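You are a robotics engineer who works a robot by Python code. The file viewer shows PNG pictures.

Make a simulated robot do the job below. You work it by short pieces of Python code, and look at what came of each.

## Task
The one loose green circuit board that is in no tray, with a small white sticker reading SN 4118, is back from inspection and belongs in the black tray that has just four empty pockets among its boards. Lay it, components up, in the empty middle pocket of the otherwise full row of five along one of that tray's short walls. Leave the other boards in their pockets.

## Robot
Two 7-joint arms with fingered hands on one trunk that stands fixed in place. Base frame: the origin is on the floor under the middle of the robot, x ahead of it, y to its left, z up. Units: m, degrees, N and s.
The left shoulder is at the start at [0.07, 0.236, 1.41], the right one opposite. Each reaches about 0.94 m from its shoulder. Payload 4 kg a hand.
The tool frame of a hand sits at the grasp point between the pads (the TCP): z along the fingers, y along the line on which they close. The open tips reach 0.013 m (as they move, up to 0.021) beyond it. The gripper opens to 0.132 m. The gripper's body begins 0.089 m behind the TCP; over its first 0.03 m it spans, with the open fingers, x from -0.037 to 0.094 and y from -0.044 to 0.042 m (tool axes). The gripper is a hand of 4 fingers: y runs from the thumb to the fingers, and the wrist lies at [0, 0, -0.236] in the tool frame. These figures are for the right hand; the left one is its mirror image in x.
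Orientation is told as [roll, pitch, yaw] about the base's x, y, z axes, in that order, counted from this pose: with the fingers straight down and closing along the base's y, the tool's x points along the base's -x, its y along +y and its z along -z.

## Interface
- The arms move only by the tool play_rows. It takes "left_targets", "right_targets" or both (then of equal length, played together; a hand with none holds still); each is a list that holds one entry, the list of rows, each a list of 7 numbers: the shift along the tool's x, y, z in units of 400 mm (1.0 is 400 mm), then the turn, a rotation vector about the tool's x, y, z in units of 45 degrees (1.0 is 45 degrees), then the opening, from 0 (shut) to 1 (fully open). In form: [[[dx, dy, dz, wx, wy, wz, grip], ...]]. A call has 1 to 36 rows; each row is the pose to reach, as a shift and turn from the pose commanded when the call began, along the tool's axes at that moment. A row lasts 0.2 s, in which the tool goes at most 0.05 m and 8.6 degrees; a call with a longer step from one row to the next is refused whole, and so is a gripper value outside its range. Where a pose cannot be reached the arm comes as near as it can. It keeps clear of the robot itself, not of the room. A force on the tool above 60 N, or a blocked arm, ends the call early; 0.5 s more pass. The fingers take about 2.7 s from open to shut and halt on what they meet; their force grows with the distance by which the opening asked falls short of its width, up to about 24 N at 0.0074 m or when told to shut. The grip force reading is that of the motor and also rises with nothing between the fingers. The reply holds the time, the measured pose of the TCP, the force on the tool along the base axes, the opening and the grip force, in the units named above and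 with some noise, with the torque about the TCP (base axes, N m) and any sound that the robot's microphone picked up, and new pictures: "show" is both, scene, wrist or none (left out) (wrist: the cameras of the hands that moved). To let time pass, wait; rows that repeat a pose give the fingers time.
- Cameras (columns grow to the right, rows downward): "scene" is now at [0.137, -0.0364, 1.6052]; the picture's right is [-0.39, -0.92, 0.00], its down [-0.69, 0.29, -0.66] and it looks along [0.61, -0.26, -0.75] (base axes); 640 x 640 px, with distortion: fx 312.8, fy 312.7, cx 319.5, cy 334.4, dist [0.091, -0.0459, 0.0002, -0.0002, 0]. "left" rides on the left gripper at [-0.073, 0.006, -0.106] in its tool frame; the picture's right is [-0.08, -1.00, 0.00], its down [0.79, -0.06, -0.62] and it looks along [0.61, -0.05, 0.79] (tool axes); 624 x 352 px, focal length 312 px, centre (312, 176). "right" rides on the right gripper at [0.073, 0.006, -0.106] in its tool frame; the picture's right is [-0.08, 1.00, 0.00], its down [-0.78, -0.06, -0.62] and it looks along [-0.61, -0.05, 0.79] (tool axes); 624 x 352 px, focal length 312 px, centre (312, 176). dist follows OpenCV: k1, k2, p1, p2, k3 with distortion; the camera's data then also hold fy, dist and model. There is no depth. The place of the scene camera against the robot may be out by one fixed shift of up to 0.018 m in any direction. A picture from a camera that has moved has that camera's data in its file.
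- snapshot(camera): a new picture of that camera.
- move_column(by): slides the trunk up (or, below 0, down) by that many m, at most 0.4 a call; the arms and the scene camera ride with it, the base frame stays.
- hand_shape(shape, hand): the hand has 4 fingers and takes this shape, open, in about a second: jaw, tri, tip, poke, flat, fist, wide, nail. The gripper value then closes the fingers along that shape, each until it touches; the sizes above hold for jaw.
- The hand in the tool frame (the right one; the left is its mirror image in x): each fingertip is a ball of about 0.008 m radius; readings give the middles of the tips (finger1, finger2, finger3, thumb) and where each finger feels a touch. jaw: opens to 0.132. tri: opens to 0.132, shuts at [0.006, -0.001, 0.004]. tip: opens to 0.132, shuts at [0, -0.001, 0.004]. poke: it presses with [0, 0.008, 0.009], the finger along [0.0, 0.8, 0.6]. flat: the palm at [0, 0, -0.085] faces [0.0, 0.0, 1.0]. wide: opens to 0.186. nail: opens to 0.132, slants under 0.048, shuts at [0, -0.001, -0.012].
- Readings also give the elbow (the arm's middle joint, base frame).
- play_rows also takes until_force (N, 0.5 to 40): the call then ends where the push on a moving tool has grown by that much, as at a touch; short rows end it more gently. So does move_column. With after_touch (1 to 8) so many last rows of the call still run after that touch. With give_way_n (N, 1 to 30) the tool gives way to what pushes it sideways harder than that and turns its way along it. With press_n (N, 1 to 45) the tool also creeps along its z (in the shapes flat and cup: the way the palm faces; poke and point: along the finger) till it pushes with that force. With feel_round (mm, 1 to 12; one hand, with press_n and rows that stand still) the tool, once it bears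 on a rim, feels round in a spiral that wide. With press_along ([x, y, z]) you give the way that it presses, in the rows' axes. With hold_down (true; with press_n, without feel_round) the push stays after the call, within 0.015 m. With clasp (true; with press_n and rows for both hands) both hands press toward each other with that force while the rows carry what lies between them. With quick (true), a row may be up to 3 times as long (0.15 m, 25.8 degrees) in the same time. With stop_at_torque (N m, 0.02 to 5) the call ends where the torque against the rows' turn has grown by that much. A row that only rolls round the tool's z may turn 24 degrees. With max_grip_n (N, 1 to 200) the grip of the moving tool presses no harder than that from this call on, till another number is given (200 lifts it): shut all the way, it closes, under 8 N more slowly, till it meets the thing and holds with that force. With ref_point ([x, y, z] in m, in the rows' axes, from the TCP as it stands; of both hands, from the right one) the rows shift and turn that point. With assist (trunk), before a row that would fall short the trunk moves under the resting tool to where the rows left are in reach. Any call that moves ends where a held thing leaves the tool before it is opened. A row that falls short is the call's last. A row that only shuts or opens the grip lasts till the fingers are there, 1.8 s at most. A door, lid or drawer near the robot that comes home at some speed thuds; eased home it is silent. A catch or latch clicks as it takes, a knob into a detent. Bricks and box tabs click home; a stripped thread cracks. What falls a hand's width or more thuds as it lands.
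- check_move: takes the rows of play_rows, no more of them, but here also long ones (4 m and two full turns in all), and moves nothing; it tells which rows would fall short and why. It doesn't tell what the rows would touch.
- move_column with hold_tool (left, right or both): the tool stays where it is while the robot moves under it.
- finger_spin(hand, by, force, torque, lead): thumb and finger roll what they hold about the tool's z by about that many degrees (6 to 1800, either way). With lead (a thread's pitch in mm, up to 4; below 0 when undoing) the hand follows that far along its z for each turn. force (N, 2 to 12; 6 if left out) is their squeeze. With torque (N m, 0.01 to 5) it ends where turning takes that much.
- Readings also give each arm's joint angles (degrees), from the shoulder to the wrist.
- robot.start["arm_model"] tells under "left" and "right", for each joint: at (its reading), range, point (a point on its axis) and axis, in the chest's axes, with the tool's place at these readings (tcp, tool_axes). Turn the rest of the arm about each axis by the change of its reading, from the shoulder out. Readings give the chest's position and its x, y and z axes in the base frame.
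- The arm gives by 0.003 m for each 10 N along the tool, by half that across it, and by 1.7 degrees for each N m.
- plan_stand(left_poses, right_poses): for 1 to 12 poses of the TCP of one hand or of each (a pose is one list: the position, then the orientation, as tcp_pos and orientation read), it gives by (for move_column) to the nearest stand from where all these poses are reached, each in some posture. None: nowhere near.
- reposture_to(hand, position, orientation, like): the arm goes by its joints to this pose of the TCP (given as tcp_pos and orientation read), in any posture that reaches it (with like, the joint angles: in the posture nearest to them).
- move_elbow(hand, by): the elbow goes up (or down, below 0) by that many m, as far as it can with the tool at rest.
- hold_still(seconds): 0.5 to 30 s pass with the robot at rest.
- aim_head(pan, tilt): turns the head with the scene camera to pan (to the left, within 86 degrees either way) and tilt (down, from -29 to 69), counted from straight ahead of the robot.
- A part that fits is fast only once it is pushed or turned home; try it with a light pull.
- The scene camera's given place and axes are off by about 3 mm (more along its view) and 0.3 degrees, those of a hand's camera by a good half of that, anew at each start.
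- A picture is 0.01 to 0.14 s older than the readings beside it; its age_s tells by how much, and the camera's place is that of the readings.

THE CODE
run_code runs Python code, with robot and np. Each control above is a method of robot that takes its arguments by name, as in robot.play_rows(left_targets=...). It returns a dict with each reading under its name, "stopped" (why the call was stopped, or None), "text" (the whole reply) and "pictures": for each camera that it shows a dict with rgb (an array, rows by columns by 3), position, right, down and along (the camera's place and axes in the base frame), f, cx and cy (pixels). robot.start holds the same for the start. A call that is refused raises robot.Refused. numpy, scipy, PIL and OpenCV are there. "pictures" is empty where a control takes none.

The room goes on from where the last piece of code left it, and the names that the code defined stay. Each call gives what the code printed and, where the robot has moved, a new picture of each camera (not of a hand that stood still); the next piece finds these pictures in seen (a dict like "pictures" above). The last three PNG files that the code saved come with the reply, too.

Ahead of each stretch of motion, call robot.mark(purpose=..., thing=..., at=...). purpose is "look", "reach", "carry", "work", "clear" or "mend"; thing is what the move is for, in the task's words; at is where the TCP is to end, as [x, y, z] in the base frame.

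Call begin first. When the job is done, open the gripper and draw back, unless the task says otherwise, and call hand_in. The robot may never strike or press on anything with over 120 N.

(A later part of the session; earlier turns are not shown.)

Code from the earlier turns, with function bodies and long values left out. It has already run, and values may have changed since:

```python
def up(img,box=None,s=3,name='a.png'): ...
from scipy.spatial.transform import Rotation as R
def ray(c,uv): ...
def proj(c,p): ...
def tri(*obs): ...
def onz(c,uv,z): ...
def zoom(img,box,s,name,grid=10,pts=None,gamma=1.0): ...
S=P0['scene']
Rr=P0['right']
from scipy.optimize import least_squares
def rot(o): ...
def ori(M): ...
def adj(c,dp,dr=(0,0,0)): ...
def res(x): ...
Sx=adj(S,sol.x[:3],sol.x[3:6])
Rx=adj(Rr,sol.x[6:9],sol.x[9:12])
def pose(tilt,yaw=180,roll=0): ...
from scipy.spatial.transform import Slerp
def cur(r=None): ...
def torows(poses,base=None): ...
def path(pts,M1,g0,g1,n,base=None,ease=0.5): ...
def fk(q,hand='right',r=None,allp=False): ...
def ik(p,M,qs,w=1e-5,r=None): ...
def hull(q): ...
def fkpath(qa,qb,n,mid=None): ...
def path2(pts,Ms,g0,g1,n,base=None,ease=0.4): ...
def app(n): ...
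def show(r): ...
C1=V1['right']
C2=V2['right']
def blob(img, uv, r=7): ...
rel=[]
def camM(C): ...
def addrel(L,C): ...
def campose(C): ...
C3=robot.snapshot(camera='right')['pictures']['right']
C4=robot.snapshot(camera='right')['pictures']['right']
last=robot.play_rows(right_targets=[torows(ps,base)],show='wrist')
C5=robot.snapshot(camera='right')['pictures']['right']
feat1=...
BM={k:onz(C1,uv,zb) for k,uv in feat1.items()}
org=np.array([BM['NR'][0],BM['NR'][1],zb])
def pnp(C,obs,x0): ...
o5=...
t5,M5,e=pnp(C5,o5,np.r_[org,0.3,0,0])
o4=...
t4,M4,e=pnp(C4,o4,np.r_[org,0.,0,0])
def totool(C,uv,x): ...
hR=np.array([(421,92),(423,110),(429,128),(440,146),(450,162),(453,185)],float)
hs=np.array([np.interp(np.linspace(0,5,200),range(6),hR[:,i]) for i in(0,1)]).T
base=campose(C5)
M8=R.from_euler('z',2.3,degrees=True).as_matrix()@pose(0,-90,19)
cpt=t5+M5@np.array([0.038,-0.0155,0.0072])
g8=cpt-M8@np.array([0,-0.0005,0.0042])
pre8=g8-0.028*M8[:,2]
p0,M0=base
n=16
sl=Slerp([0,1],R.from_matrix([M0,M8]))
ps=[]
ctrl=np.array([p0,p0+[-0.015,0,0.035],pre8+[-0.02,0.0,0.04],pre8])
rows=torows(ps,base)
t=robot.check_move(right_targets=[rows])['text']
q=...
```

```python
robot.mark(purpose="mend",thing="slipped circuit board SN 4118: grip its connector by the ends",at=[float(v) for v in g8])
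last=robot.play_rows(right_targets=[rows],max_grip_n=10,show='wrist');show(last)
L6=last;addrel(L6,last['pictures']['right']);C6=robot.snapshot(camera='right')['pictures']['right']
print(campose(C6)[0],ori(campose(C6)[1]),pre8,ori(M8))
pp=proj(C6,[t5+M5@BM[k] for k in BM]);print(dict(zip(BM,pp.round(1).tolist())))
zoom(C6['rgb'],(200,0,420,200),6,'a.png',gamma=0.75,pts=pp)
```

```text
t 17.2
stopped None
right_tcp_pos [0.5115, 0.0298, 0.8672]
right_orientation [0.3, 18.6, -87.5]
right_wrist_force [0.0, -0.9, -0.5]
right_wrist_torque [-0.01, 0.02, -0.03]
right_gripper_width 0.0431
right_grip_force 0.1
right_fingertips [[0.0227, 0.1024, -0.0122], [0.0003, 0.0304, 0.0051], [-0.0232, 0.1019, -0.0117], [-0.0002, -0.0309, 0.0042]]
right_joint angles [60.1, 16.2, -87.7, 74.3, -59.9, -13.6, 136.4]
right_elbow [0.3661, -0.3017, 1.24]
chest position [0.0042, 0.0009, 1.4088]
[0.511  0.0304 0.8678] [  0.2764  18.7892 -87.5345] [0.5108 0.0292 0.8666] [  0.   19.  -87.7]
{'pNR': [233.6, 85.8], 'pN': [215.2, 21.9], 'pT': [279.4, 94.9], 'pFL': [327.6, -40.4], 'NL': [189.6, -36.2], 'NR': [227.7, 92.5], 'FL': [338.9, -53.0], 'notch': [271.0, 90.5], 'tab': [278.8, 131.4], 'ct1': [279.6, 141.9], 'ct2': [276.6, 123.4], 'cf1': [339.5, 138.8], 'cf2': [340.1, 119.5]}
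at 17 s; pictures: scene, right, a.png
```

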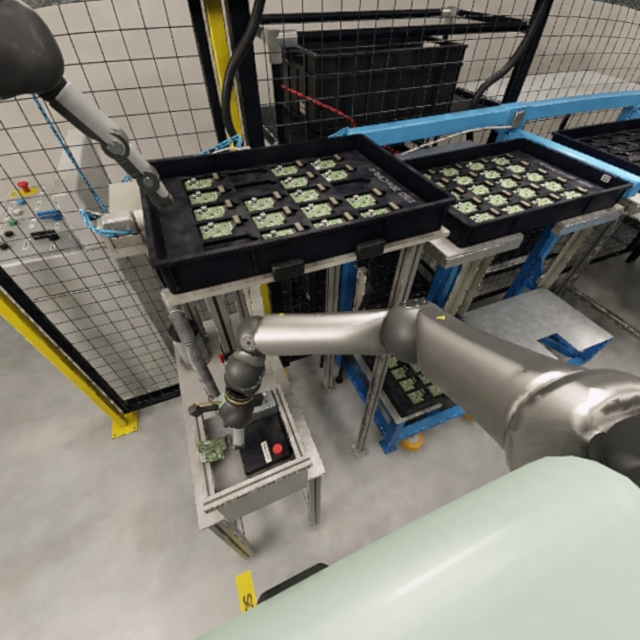

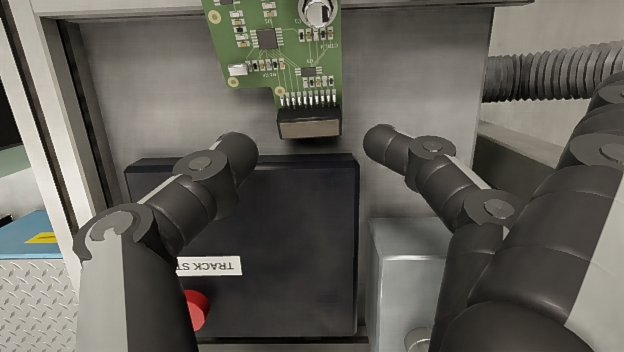

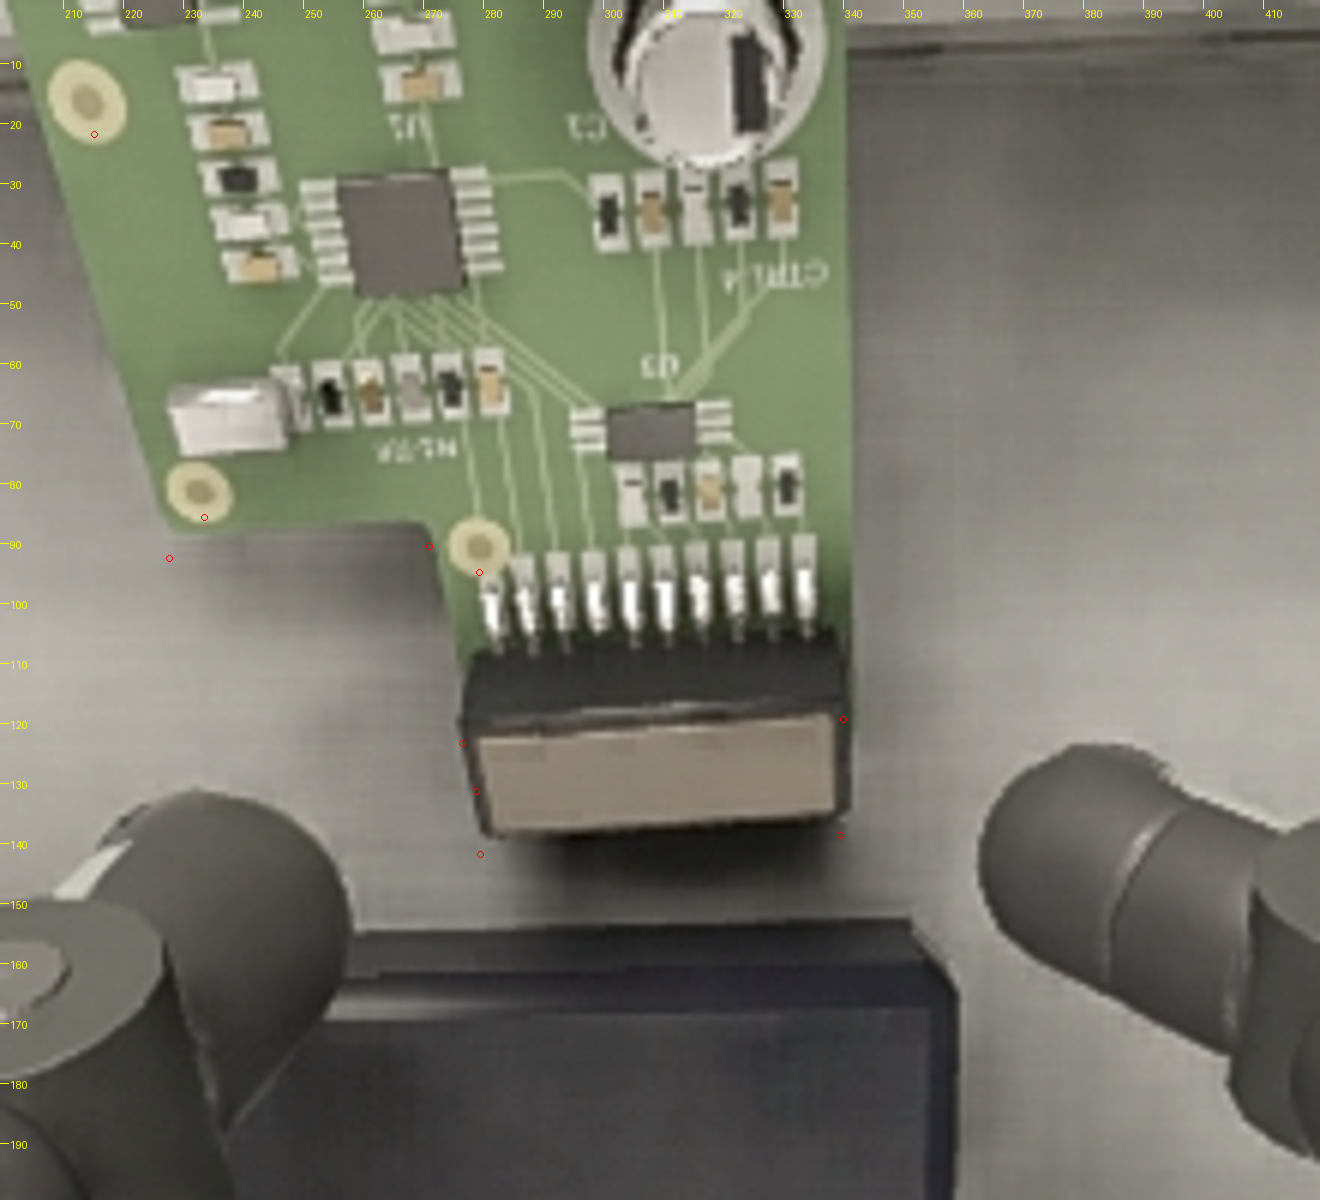

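```python
print(np.mean([a for a,b in rel],0),np.std([a for a,b in rel],0))
o1={**feat1,'ct1':(286,100.3),'ct2':(305.3,99.2),'cf1':(292,137.2),'cf2':(309.5,136.5)}
o2={'pNR':(360.5,39.2),'pN':(440.5,32.9),'pT':(342,79.8),'NL':(503.5,19),'NR':(351.5,31.7),'notch':(348.7,73),'tab':(290.3,78),'ct1':(293.5,99.7),'ct2':(321.3,97.8),'cf1':(300.5,138.3),'cf2':(322.8,137.3)}
o3={'pNR':(360.1,73.3),'pN':(445.8,65),'pT':(340.3,111.8),'ct1':(289.7,135.5),'ct2':(319.7,132.5),'cf1':(298.3,171.3),'cf2':(321.5,168.3)}
o6={'pNR':(232.8,81.4),'pN':(214,16.4),'pT':(279.4,90.6),'NR':(227.3,88.3),'notch':(271,86.3),'ct1':(279.7,139.2),'ct2':(276,119.5),'cf1':(341,135),'cf2':(341,115.7)}
views=[(C1,o1,'A'),(C2,o2,'A'),(C3,o3,'A'),(C4,o4,'B'),(C5,o5,'C'),(C6,o6,'C')]
balls=[((0,0.0197,0.005),(353.7,146.5)),((0,-0.0215,0.0035),(256.7,154.5)),((0,0.0295,0.0051),(382,143)),((0,-0.0310,0.0037),(234.3,155)),((0,0.0277,0.0051),(376,144)),((0,-0.0292,0.0035),(238.3,155.7))]
ks=list(BM)
def corr(C,mt,dv=np.zeros(6)):
    p,M=campose(C)
    return adj(C,M@mt[:3]+dv[:3],M@mt[3:6]+dv[3:])
def unpack(x):
    mt=x[:6];pts={};i=6
    for k in ks:
        pts[k]=BM[k]+np.array([x[i],x[i+1],x[6+2*len(ks)] if k[0]=='c' else 0]);i+=2
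    i+=1
    poses={}
    for n in 'ABC': poses[n]=x[i:i+6];i+=6
    return mt,pts,poses,x[i:].reshape(-1,6)
def fres(x):
    mt,pts,poses,dv=unpack(x);r=[]
    for (C,o,n),d in zip(views,dv):
        c=corr(C,mt,d);Mx=R.from_rotvec(poses[n][3:]).as_matrix()
        for k in o: r+=list((proj(c,poses[n][:3]+Mx@pts[k])[0]-o[k])/(0.3 if k[0]=='p' else 0.7))
        r+=list(d[:3]/0.0003)+list(d[3:]/0.05)
    c=corr(C2,mt);p,M=campose(C2)
    for t,uv in balls: r+=list((proj(c,p+M@np.array(t))[0]-uv)/1.8)
    r+=list(mt[:3]/0.0017)+list(mt[3:]/0.2)
    r+=list(pts['NR'][:2]/1e-5)+[(pts['NL'][0])/1e-5]+list(poses['A'][3:5]/0.003)
    return np.array(r)
x0=np.r_[np.zeros(6+2*len(ks)+1),org,0,0,0,t4,R.from_matrix(M4).as_rotvec(),t5,R.from_matrix(M5).as_rotvec(),np.zeros(6*len(views))]
sb=least_squares(fres,x0,x_scale='jac',loss='soft_l1');mt,pts,poses,dv=unpack(sb.x)
print(sb.cost,'mount',mt);print({k:v.round(4).tolist() for k,v in pts.items()})
for n in poses: print(n,poses[n][:3],R.from_rotvec(poses[n][3:]).as_euler('xyz',degrees=True))
print(dv)
```

```text
[ 0.0729  0.0067 -0.1056] [0.0007 0.0009 0.0007]
22.424561772897697 mount [-0.0018  0.0007  0.0006  0.1003  0.0431  0.0085]
{'pNR': [0.0034, 0.0033, 0.0], 'pN': [0.0036, 0.032, 0.0], 'pT': [0.0244, -0.0033, 0.0], 'pFL': [0.0504, 0.0491, 0.0], 'NL': [-0.0, 0.0525, 0.0], 'NR': [0.0, 0.0, 0.0], 'FL': [0.0545, 0.0526, 0.0], 'notch': [0.0206, -0.0007, 0.0], 'tab': [0.0212, -0.0249, 0.0], 'ct1': [0.022, -0.0239, 0.0105], 'ct2': [0.0219, -0.0125, 0.0105], 'cf1': [0.0527, -0.0244, 0.0105], 'cf2': [0.0529, -0.0132, 0.0105]}
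A [0.4732 0.087  0.8519] [ 0.1114 -0.0456  0.4018]
B [0.4733 0.0882 0.8538] [11.8285 -0.2227  0.0981]
C [0.4726 0.0557 0.8366] [25.7245 -1.1979  2.8531]
[[-0.     -0.0003  0.     -0.0151 -0.0036 -0.0192]
 [-0.0004  0.0005 -0.0004  0.0044  0.0242  0.02  ]
 [ 0.0005 -0.      0.0002 -0.0043 -0.0123 -0.0019]
 [-0.     -0.     -0.      0.      0.      0.    ]
 [-0.      0.0001  0.      0.0037 -0.0009  0.0059]
 [ 0.     -0.0001 -0.     -0.0057 -0.0023 -0.0017]]
at 17 s; pictures: none, as the robot has not moved
```

```python
BM=pts;MT=mt.copy()
def cc(C): return corr(C,MT)
tC=poses['C'][:3];MC=R.from_rotvec(poses['C'][3:]).as_matrix()
M8=R.from_euler('z',2.8,degrees=True).as_matrix()@pose(0,-90,19)
cpt=tC+MC@np.array([0.0374,-0.0160,0.0068]);g8=cpt-M8@np.array([0,-0.0012,0.0043]);print(cpt,g8,tC+MC@np.array([0.021,-0.0249,-0.0016]))
base=campose(C6)
ps=path([g8],M8,0.32,0.32,6,base=base,ease=0.9)
last=robot.play_rows(right_targets=[torows(ps,base)],until_force=2.0,show='wrist');show(last)
L7=last;addrel(L7,last['pictures']['right']);C7=robot.snapshot(camera='right')['pictures']['right']
p,M=campose(C7);print(p,ori(M))
for t in last['right_fingertips']: print(MC.T@(p+M@np.array(t)-tC))
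pp=proj(cc(C7),[tC+MC@BM[k] for k in BM])
zoom(C7['rgb'],(200,20,420,220),6,'a.png',gamma=0.75,pts=pp)
```

```text
[0.5108 0.0403 0.8365] [0.5121 0.0389 0.8406] [0.4949 0.0351 0.8247]
t 19.0
stopped None
right_tcp_pos [0.5111, 0.0395, 0.842]
right_orientation [-0.1, 19.2, -87.5]
right_wrist_force [1.0, 0.3, 0.4]
right_wrist_torque [0.04, 0.04, 0.03]
right_gripper_width 0.0418
right_grip_force 0.0
right_fingertips [[0.0227, 0.1024, -0.0122], [-0.0005, 0.029, 0.005], [-0.0232, 0.1019, -0.0117], [-0.0002, -0.0309, 0.0042]]
right_joint angles [58.7, 13.4, -89.9, 68.3, -56.2, -11.9, 133.4]
right_elbow [0.3663, -0.2848, 1.2303]
chest position [0.0042, -0.0008, 1.411]
[0.5111 0.0395 0.8404] [ -0.0888  19.2242 -87.6198]
[0.1406 0.0072 0.0185]
[ 0.0666 -0.0166  0.0052]
[ 0.1394 -0.0385  0.0232]
[ 0.0067 -0.0152  0.007 ]
at 19 s; pictures: scene, right, a.png
```

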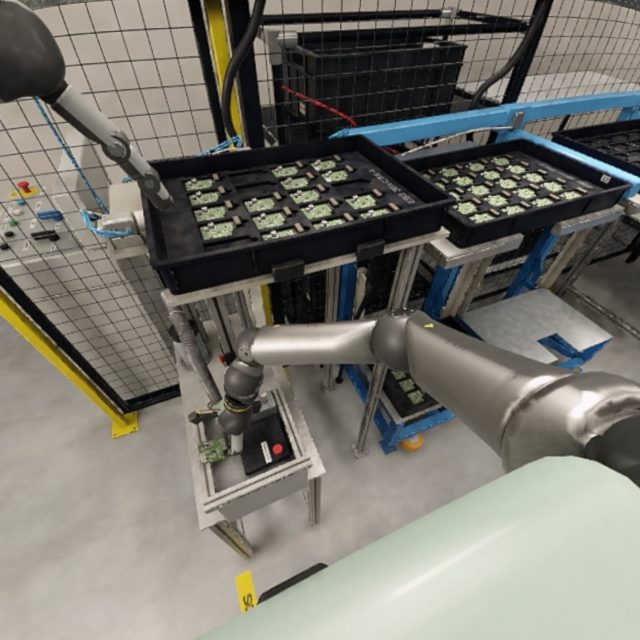

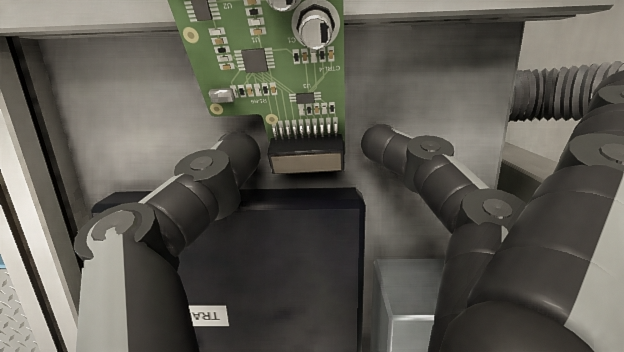

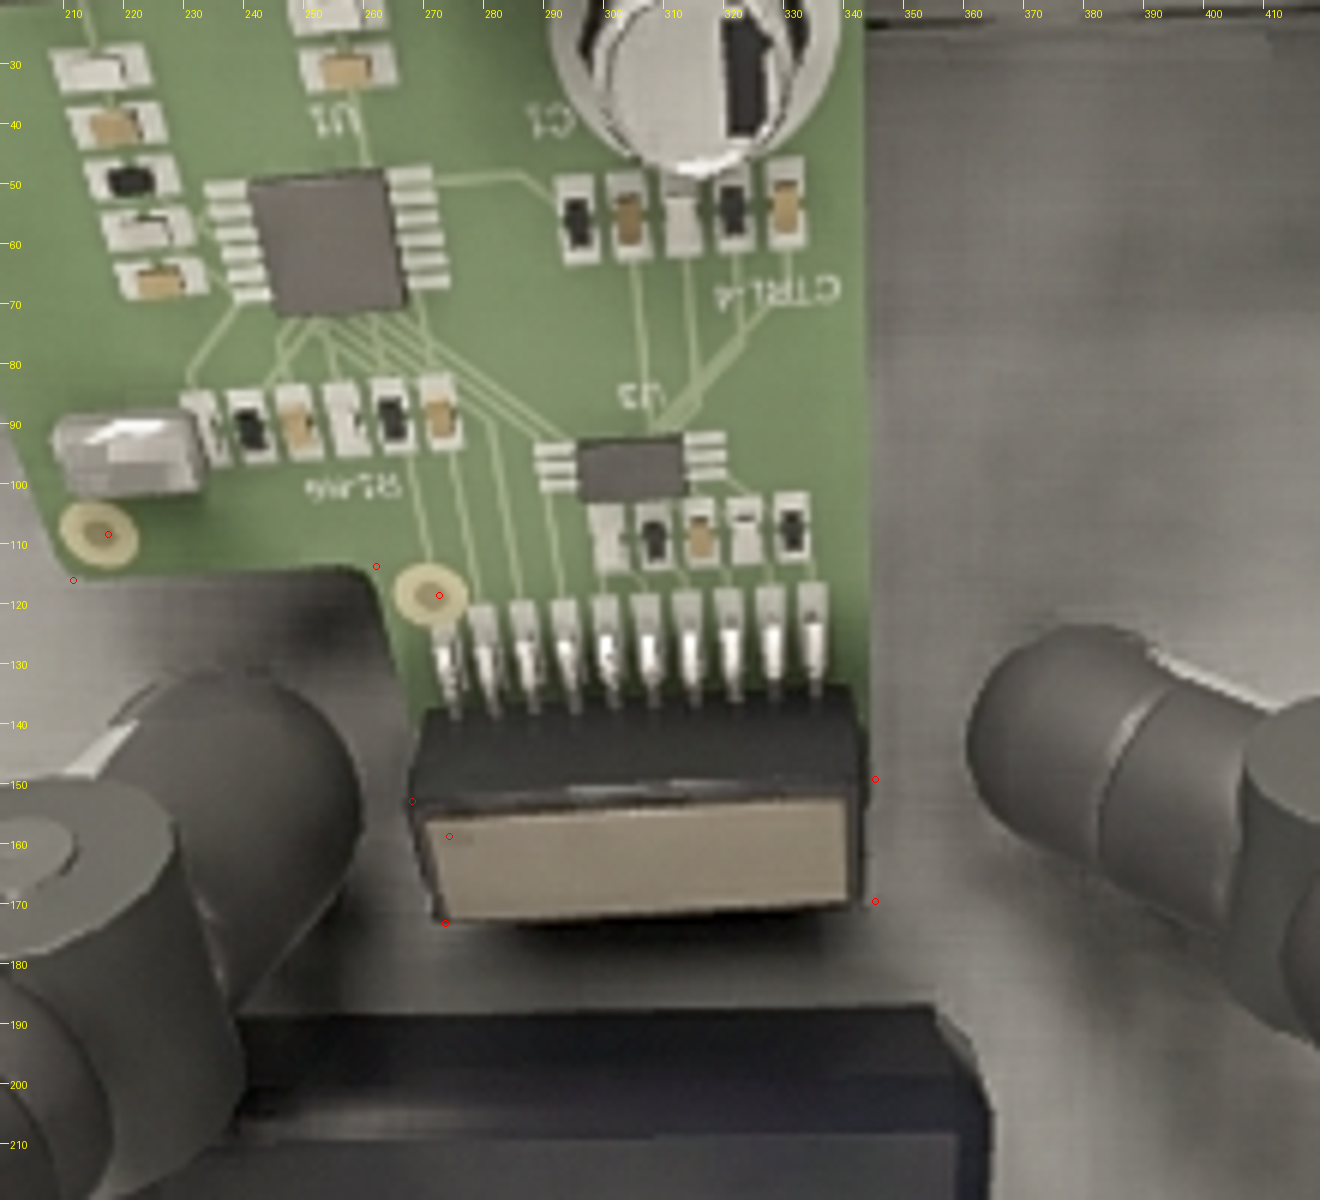

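```python
base=campose(C7);p,M=base
p1=p+np.array([-0.0007,-0.0005,0])
last=robot.play_rows(right_targets=[torows([(p1,M,0.26),(p1,M,0.0),(p1,M,0.0)],base)],max_grip_n=10,show='wrist');show(last)
L8=last;addrel(L8,last['pictures']['right']);C8=robot.snapshot(camera='right')['pictures']['right']
p,M=campose(C8);print(p,ori(M))
pp=proj(cc(C8),[tC+MC@BM[k] for k in BM])
zoom(C8['rgb'],(170,10,400,210),6,'a.png',gamma=0.75,pts=pp)
```

```text
t 20.9
stopped None
right_tcp_pos [0.5108, 0.0391, 0.842]
right_orientation [-0.1, 19.2, -87.5]
right_wrist_force [0.3, -0.6, 0.5]
right_wrist_torque [-0.04, -0.04, -0.02]
right_gripper_width 0.0278
right_grip_force 9.3
right_fingertips [[0.0229, 0.0901, -0.0024], [0.0002, 0.0211, 0.0043], [-0.0233, 0.0908, -0.0019], [0.0002, -0.0235, 0.0033]]
right_joint angles [58.6, 13.5, -89.9, 68.5, -56.2, -11.9, 133.4]
right_elbow [0.3639, -0.2866, 1.2295]
chest position [0.0042, -0.0008, 1.411]
>> right_touch: [-, [-0.0001, 0.0144, 0.0051], -, [0.0004, -0.016, 0.003]]
[0.5108 0.0391 0.8406] [ -0.069   19.2203 -87.6069]
at 21 s; pictures: scene, right, a.png
```

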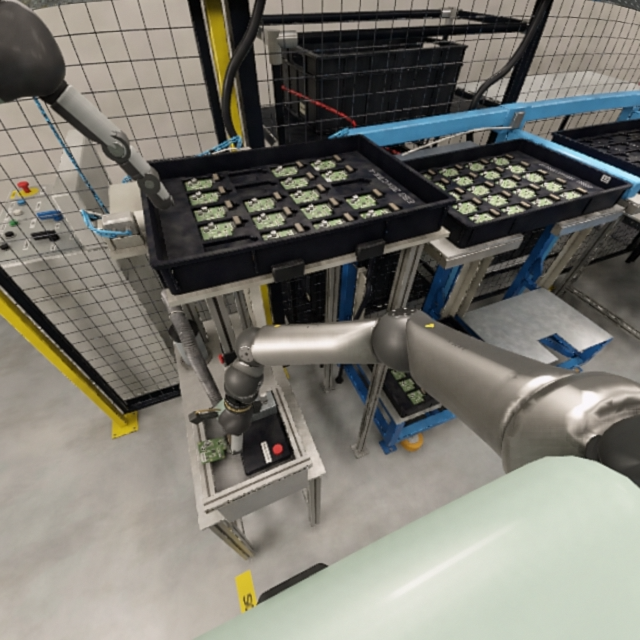

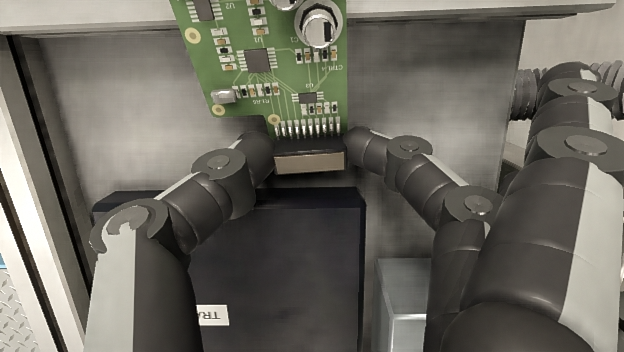

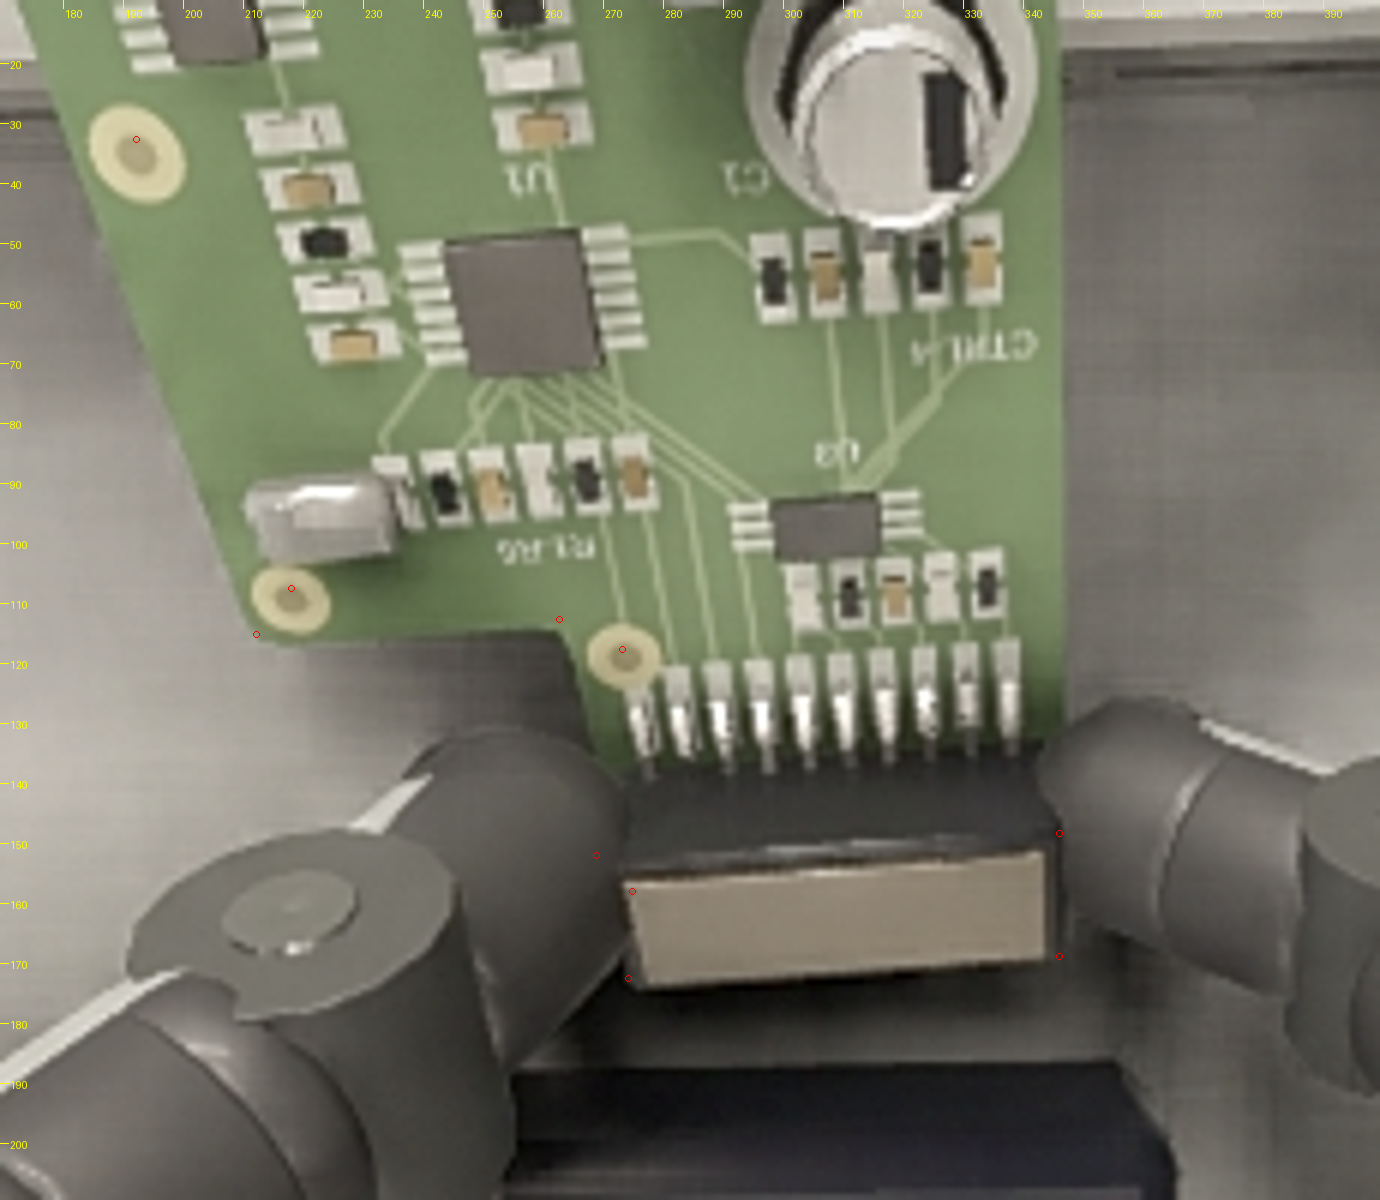

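```python
def pnpc(C,obs,t0,M0): return pnp(cc(C),obs,np.r_[t0,R.from_matrix(M0).as_rotvec()])
o8={'pNR':(218,109.3),'pN':(192.3,35),'pT':(273.2,118.8),'NR':(210.8,117.3),'notch':(262.3,114),'ct1':(274,174.5),'cf1':(346,169.5),'cf2':(346,148.5)}
t8,M8b,e=pnpc(C8,o8,tC,MC);print(t8,R.from_matrix(M8b).as_euler('xyz',degrees=True),np.abs(e).max())
t8,M8b=tC+np.array([0.0002,-0.0003,0]),MC
base=campose(C8);p,M=base
relp=M8b.T@(p-t8);relM=M8b.T@M
e0=R.from_matrix(M8b).as_euler('xyz',degrees=True)
ps=[];n=10
for i in range(1,n+1):
    t=i/n;s=0.3*t+0.7*(3*t*t-2*t**3)
    Mb=R.from_euler('xyz',e0*(1-s),degrees=True).as_matrix();ro=np.radians(e0[0]*(1-s))
    yo=t8[1]+(0.0855-t8[1])*s;c=0.004*np.sin(np.pi*s)+0.0012*s
    z=0.8503+c+0.0016/np.cos(ro)-(0.0865-yo)*np.tan(ro)
    z+= (t8[2]-(0.8503+0.0016/np.cos(np.radians(e0[0]))-(0.0865-t8[1])*np.tan(np.radians(e0[0]))))*(1-s)
    tb=np.array([t8[0],yo,z]);ps.append((tb+Mb@relp,Mb@relM,0.))
print([q[0].round(4) for q in ps])
rows=torows(ps,base);t=robot.check_move(right_targets=[rows])['text'];print(t)
if 'every row' in t:
    robot.mark(purpose="mend",thing="slipped circuit board SN 4118: lay it level on the rail for an edge grip",at=[float(v) for v in ps[-1][0]])
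    last=robot.play_rows(right_targets=[rows],show='both');show(last)
    L9=last;addrel(L9,last['pictures']['right']);C9=robot.snapshot(camera='right')['pictures']['right']
    p,M=campose(C9);print(p,ori(M),ps[-1][0],ori(ps[-1][1]))
    Mb=M@relM.T;tb=p-Mb@relp;print(tb,R.from_matrix(Mb).as_euler('xyz',degrees=True))
    zoom(C9['rgb'],(150,0,400,210),5,'a.png',gamma=0.75,pts=proj(cc(C9),[tb+Mb@BM[k] for k in BM]))
```

```text
[0.4724 0.055  0.837 ] [24.744   0.2001  3.3578] 0.8474348647736463
[array([0.5107, 0.0405, 0.8431]), array([0.5107, 0.043 , 0.8472]), array([0.5106, 0.0463, 0.852 ]), array([0.5105, 0.0502, 0.8565]), array([0.5103, 0.0543, 0.8602]), array([0.5102, 0.0586, 0.8627]), array([0.5102, 0.0626, 0.8639]), array([0.5101, 0.0661, 0.8642]), array([0.51  , 0.0688, 0.8641]), array([0.51  , 0.0705, 0.8639])]
every row is in reach
right fingertips at the last pose, as now bent (base frame): [[0.6, 0.092, 0.862], [0.531, 0.069, 0.859], [0.6, 0.046, 0.867], [0.487, 0.07, 0.861]]
t 24.0
stopped None
right_tcp_pos [0.5089, 0.0692, 0.8631]
right_orientation [-1.2, -6.5, -90.7]
right_wrist_force [-0.2, 0.0, 0.7]
right_wrist_torque [0.04, -0.06, 0.04]
right_gripper_width 0.0277
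right_grip_force 9.9
right_fingertips [[0.0233, 0.0835, 0.0015], [0.0002, 0.0211, 0.0043], [-0.0229, 0.0835, 0.0023], [0.0002, -0.0235, 0.0033]]
right_joint angles [65.1, -14.7, -96.0, 39.3, -77.5, -18.5, 145.2]
right_elbow [0.3657, -0.1162, 1.2699]
chest position [0.0053, 0.0014, 1.4103]
>> right_touch: [[0.0237, 0.084, 0.0089], [-0.0002, 0.0151, 0.0054], -, [-0.0002, -0.0163, 0.0025]]
[0.5091 0.0709 0.8627] [ -1.0786  -6.5211 -90.7919] [0.51   0.0705 0.8639] [ -0.9542  -6.5154 -90.834 ]
[0.4719 0.0859 0.8519] [-0.0039  0.1237  0.0279]
at 24 s; pictures: scene, right, a.png
```

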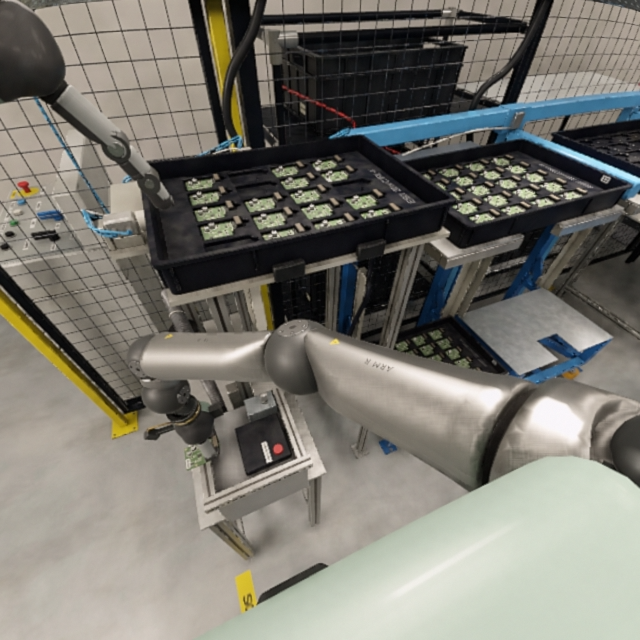

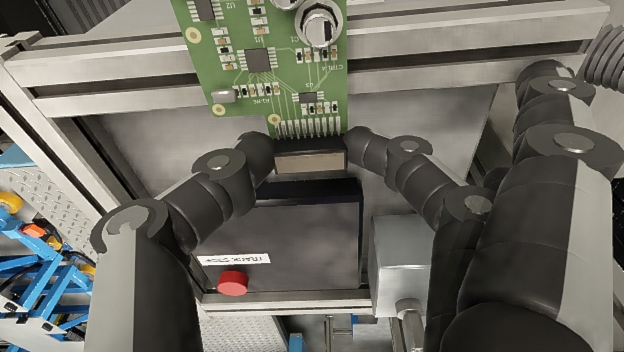

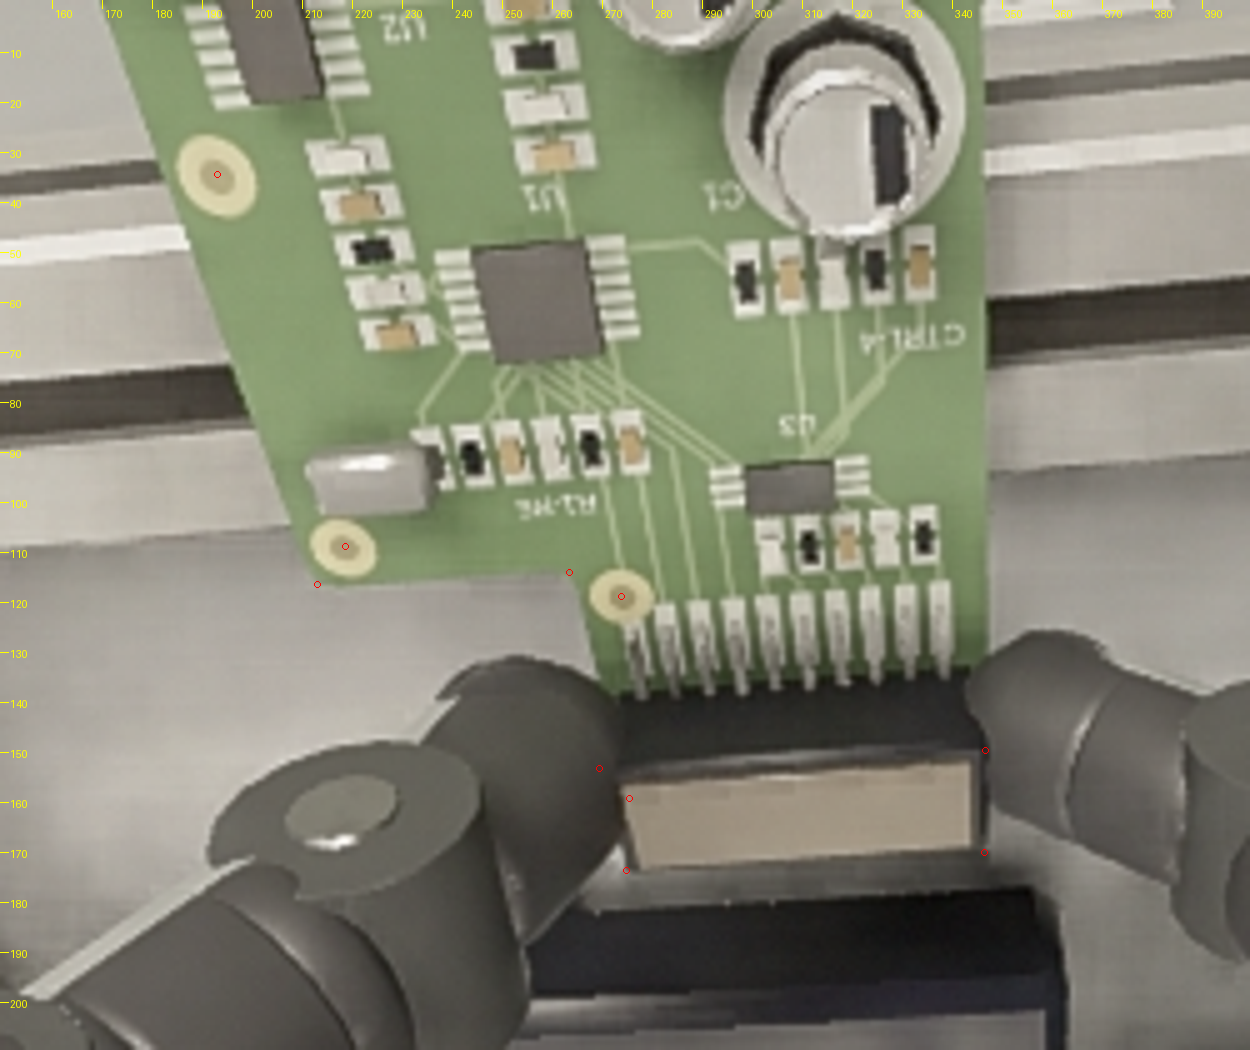

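```python
base=campose(C9);p0,M0=base
tD=tb.copy()
Mg=pose(28,0,-3)
def g1pose(tB,MB,Mrel):
    Mh=MB@Mrel
    # finger ball centre at contact: just under the board's mid-plane, at its left edge
    fb=tB+MB@np.array([0.034,0.0526+0.0075,-0.0014])
    return fb-Mh@np.array([0,0.0384+0.0075,0.005]),Mh
g1,_=g1pose(tD,np.eye(3),Mg);print(g1, g1+Mg@np.array([0,-0.0384-0.0095,0.0035])-tD)
pre1=g1+np.array([-0.004,0,0.027])
ps=[(p0,M0,0.335)]
up1=p0+np.array([0,0.001,0.022])
ps+=[(p0+np.array([0,0,0.007]),M0,0.335),(up1,M0,0.335)]
n=15;sl=Slerp([0,1],R.from_matrix([M0,Mg]))
ctrl=np.array([up1,up1+[-0.003,0.003,0.03],pre1+[-0.008,0.0,0.035],pre1])
for i in range(1,n+1):
    t=i/n;s=min(0.6*t+0.4*(3*t*t-2*t**3),1)
    b=np.array([(1-t)**3,3*t*(1-t)**2,3*t*t*(1-t),t**3])
    ps.append((b@ctrl,sl(s).as_matrix(),0.335+(0.68-0.335)*min(1,t*1.3)))
for p,M,g in ps[::2]:
    w=g*0.132
    print(p.round(3),'tips',[(p+M@np.array(t)).round(3) for t in([0,w/2+.0075,.005],[0,-w/2-.0095,.0035],[.023,.102,-.012],[-.023,.102,-.012])])
rows=torows(ps,base);t=robot.check_move(right_targets=[rows])['text'];print(t)
if 'every row' in t:
    robot.mark(purpose="mend",thing="circuit board SN 4118: let go and regrip it by its edges",at=[float(v) for v in g1])
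    last=robot.play_rows(right_targets=[rows],show='both');show(last)
    L10=last;addrel(L10,last['pictures']['right']);C10=robot.snapshot(camera='right')['pictures']['right']
    p,M=campose(C10);print(p,ori(M),pre1,ori(Mg))
    pp=proj(cc(C10),[tD+BM[k] for k in BM]);print(dict(zip(BM,pp.round(1).tolist())))
    zoom(C10['rgb'],(150,0,470,190),4,'a.png',gamma=0.8,pts=pp)
```

```text
[0.5035 0.1004 0.8573] [ 0.0333 -0.0335  0.0048]
[0.509 0.071 0.863] tips [array([0.539, 0.07 , 0.857]), array([0.477, 0.071, 0.86 ]), array([0.612, 0.093, 0.87 ]), array([0.611, 0.048, 0.875])]
[0.509 0.072 0.885] tips [array([0.539, 0.071, 0.879]), array([0.477, 0.072, 0.882]), array([0.612, 0.094, 0.892]), array([0.611, 0.049, 0.897])]
[0.507 0.074 0.895] tips [array([0.541, 0.078, 0.891]), array([0.472, 0.069, 0.892]), array([0.605, 0.113, 0.904]), array([0.611, 0.068, 0.911])]
[0.505 0.078 0.903] tips [array([0.541, 0.09 , 0.899]), array([0.468, 0.064, 0.898]), array([0.592, 0.136, 0.913]), array([0.607, 0.094, 0.922])]
[0.502 0.083 0.908] tips [array([0.537, 0.105, 0.905]), array([0.467, 0.058, 0.902]), array([0.573, 0.161, 0.918]), array([0.597, 0.123, 0.929])]
[0.5   0.089 0.909] tips [array([0.531, 0.122, 0.906]), array([0.469, 0.053, 0.904]), array([0.548, 0.182, 0.917]), array([0.58 , 0.152, 0.932])]
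[0.498 0.094 0.907] tips [array([0.522, 0.137, 0.903]), array([0.475, 0.048, 0.902]), array([0.522, 0.196, 0.911]), array([0.559, 0.176, 0.929])]
[0.497 0.098 0.901] tips [array([0.512, 0.148, 0.896]), array([0.485, 0.045, 0.898]), array([0.498, 0.203, 0.901]), array([0.538, 0.193, 0.921])]
[0.498 0.1   0.891] tips [array([0.504, 0.152, 0.884]), array([0.496, 0.046, 0.89 ]), array([0.48 , 0.204, 0.887]), array([0.52 , 0.202, 0.908])]
every row is in reach
right fingertips at the last pose, as now bent (base frame): [[0.48, 0.182, 0.87], [0.503, 0.12, 0.88], [0.521, 0.184, 0.89], [0.502, 0.076, 0.884]]
t 29.2
stopped None
right_tcp_pos [0.5006, 0.0981, 0.8853]
right_orientation [-3.2, -28.0, 1.7]
right_wrist_force [0.0, 0.6, 0.3]
right_wrist_torque [-0.02, 0.01, 0.0]
right_gripper_width 0.0865
right_grip_force 0.1
right_fingertips [[0.0227, 0.1038, -0.0119], [-0.0002, 0.0518, 0.0048], [-0.0226, 0.1013, -0.0115], [-0.0004, -0.0541, 0.003]]
right_joint angles [75.1, -12.3, -119.0, 76.8, -65.3, -36.8, 91.2]
right_elbow [0.3889, -0.1339, 1.3075]
chest position [0.0042, 0.0002, 1.4075]
[0.5003 0.0977 0.8866] [ -3.3945 -28.0283   1.7542] [0.4995 0.1004 0.8843] [ -3.3968 -27.9583   1.594 ]
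{'pNR': [282.5, 44.3], 'pN': [358.9, 41.6], 'pT': [274.9, 82.3], 'pFL': [386.4, 113.9], 'NL': [417.3, 31.3], 'NR': [272.2, 37.4], 'FL': [392.0, 118.3], 'notch': [279.4, 76.2], 'tab': [224.6, 78.9], 'ct1': [224.3, 99.8], 'ct2': [250.9, 98.9], 'cf1': [242.7, 137.1], 'cf2': [264.2, 136.9]}
at 29 s; pictures: scene, right, a.png
```

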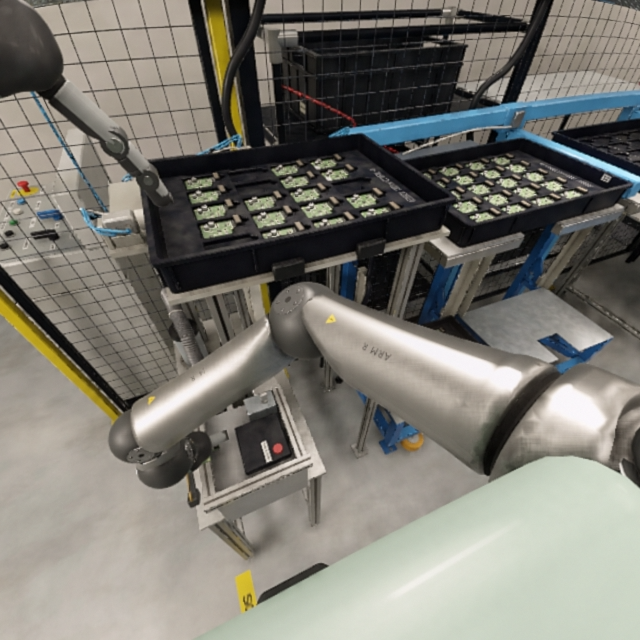

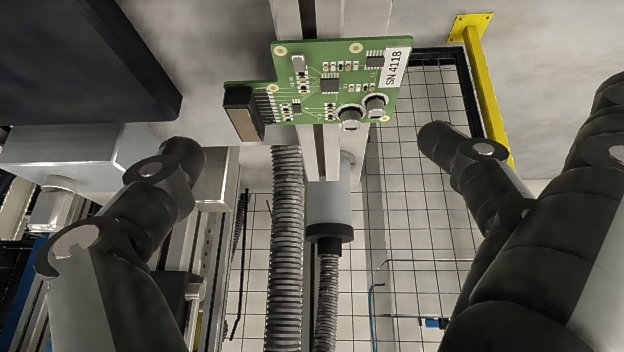

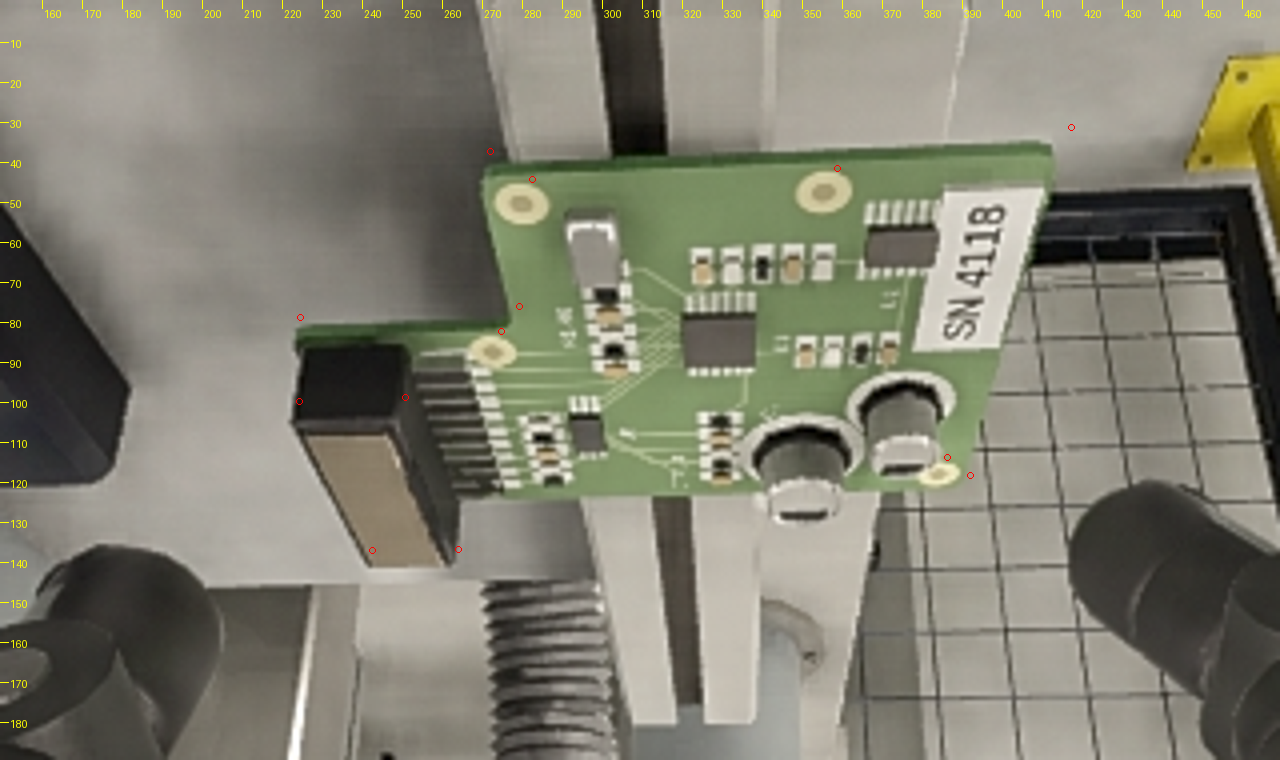

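```python
C10=robot.snapshot(camera='right')['pictures']['right']
o10={'pNR':(279.9,50.3),'pN':(355.3,47.4),'pT':(272.5,87.3),'pFL':(384.2,117.7),'NL':(413,37.7),'NR':(269.5,44),'notch':(276.8,81.7),'tab':(223.3,84.3),'ct1':(222.3,105.3),'ct2':(249,104.7),'cf1':(241.5,141.3),'cf2':(263,141)}
print([np.round(blob(C10['rgb'],o10[k],8),2) for k in('pNR','pN')])
tE,ME,e=pnpc(C10,o10,tD,np.eye(3));print(tE,R.from_matrix(ME).as_euler('xyz',degrees=True),np.abs(e).max())
def pnpflat(C,obs,t0,z=None):
    kk=list(obs);c=cc(C)
    def f(x):
        Mx=R.from_euler('z',x[3]).as_matrix();t=np.r_[x[:2],x[2] if z is None else z]
        return (proj(c,[t+Mx@BM[k] for k in kk])-np.array([obs[k] for k in kk])).ravel()
    s=least_squares(f,np.r_[t0,0],loss='soft_l1',x_scale=[.01]*3+[.1])
    return np.r_[s.x[:2],s.x[2] if z is None else z],R.from_euler('z',s.x[3]).as_matrix(),s.fun
for z in(None,0.8519):
    tE,ME,e=pnpflat(C10,o10,tD,z);print(tE,R.from_matrix(ME).as_euler('xyz',degrees=True),np.abs(e).max(),e.std())
p,M=campose(C10);print(p,ori(M))
print(proj(cc(C10),[p+M@np.array(t) for t in last['right_fingertips']]))
```

```text
[array([279.56,  50.44]), array([355.33,  47.56])]
[0.4736 0.0846 0.8533] [-0.0814  0.0212  0.2955] 0.4128609157691301
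[0.4736 0.0846 0.8533] [0.     0.     0.3419] 0.4370064063471091 0.2187893121450623
[0.475  0.0843 0.8519] [0.     0.     0.3635] 2.051779570887561 0.7315029145140668
[0.5003 0.0977 0.8866] [ -3.3945 -28.0283   1.7542]
[[630.5028  96.7121]
 [434.1421 141.6002]
 [561.8534 202.1539]
 [180.2977 160.701 ]]
at 29 s; pictures: none, as the robot has not moved
```

```python
tE,ME,e=pnpflat(C10,o10,tD)
Mrel=pose(28,0,-2.5)
g1,Mh=g1pose(tE,ME,Mrel);print(g1)
base=campose(C10)
robot.mark(purpose="reach",thing="circuit board SN 4118, by its edges",at=[float(v) for v in g1])
ps=path([g1],Mh,0.68,0.68,6,base=base,ease=0.9)
last=robot.play_rows(right_targets=[torows(ps,base)],until_force=2.5,show='wrist');show(last)
L11=last;addrel(L11,last['pictures']['right']);C11=robot.snapshot(camera='right')['pictures']['right']
p,M=campose(C11);print(p,ori(M))
pp=proj(cc(C11),[tE+ME@BM[k] for k in BM]);print(dict(zip(BM,pp.round(1).tolist())))
zoom(C11['rgb'],(150,60,480,210),4,'a.png',gamma=0.8,pts=pp)
```

```text
[0.5052 0.0992 0.8583]
t 30.9
stopped None
right_tcp_pos [0.505, 0.1002, 0.8572]
right_orientation [-2.9, -28.1, 1.6]
right_wrist_force [0.9, 1.3, -0.4]
right_wrist_torque [0.01, -0.02, 0.0]
right_gripper_width 0.0865
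right_grip_force 0.1
right_fingertips [[0.0227, 0.1038, -0.0119], [0.0003, 0.0527, 0.0055], [-0.0226, 0.1013, -0.0115], [-0.0004, -0.0541, 0.003]]
right_joint angles [70.0, -11.6, -117.9, 71.5, -61.3, -39.8, 84.0]
right_elbow [0.3793, -0.1378, 1.2839]
chest position [0.0051, 0.0002, 1.4099]
[0.5049 0.1004 0.8583] [ -2.8134 -28.1273   1.5977]
{'pNR': [264.2, 104.5], 'pN': [350.9, 101.6], 'pT': [258.8, 137.4], 'pFL': [383.9, 163.2], 'NL': [417.6, 92.0], 'NR': [251.9, 98.4], 'FL': [390.1, 166.8], 'notch': [263.4, 132.2], 'tab': [202.3, 134.8], 'ct1': [201.7, 160.0], 'ct2': [231.3, 159.1], 'cf1': [226.4, 189.3], 'cf2': [250.0, 189.0]}
at 31 s; pictures: scene, right, a.png
```

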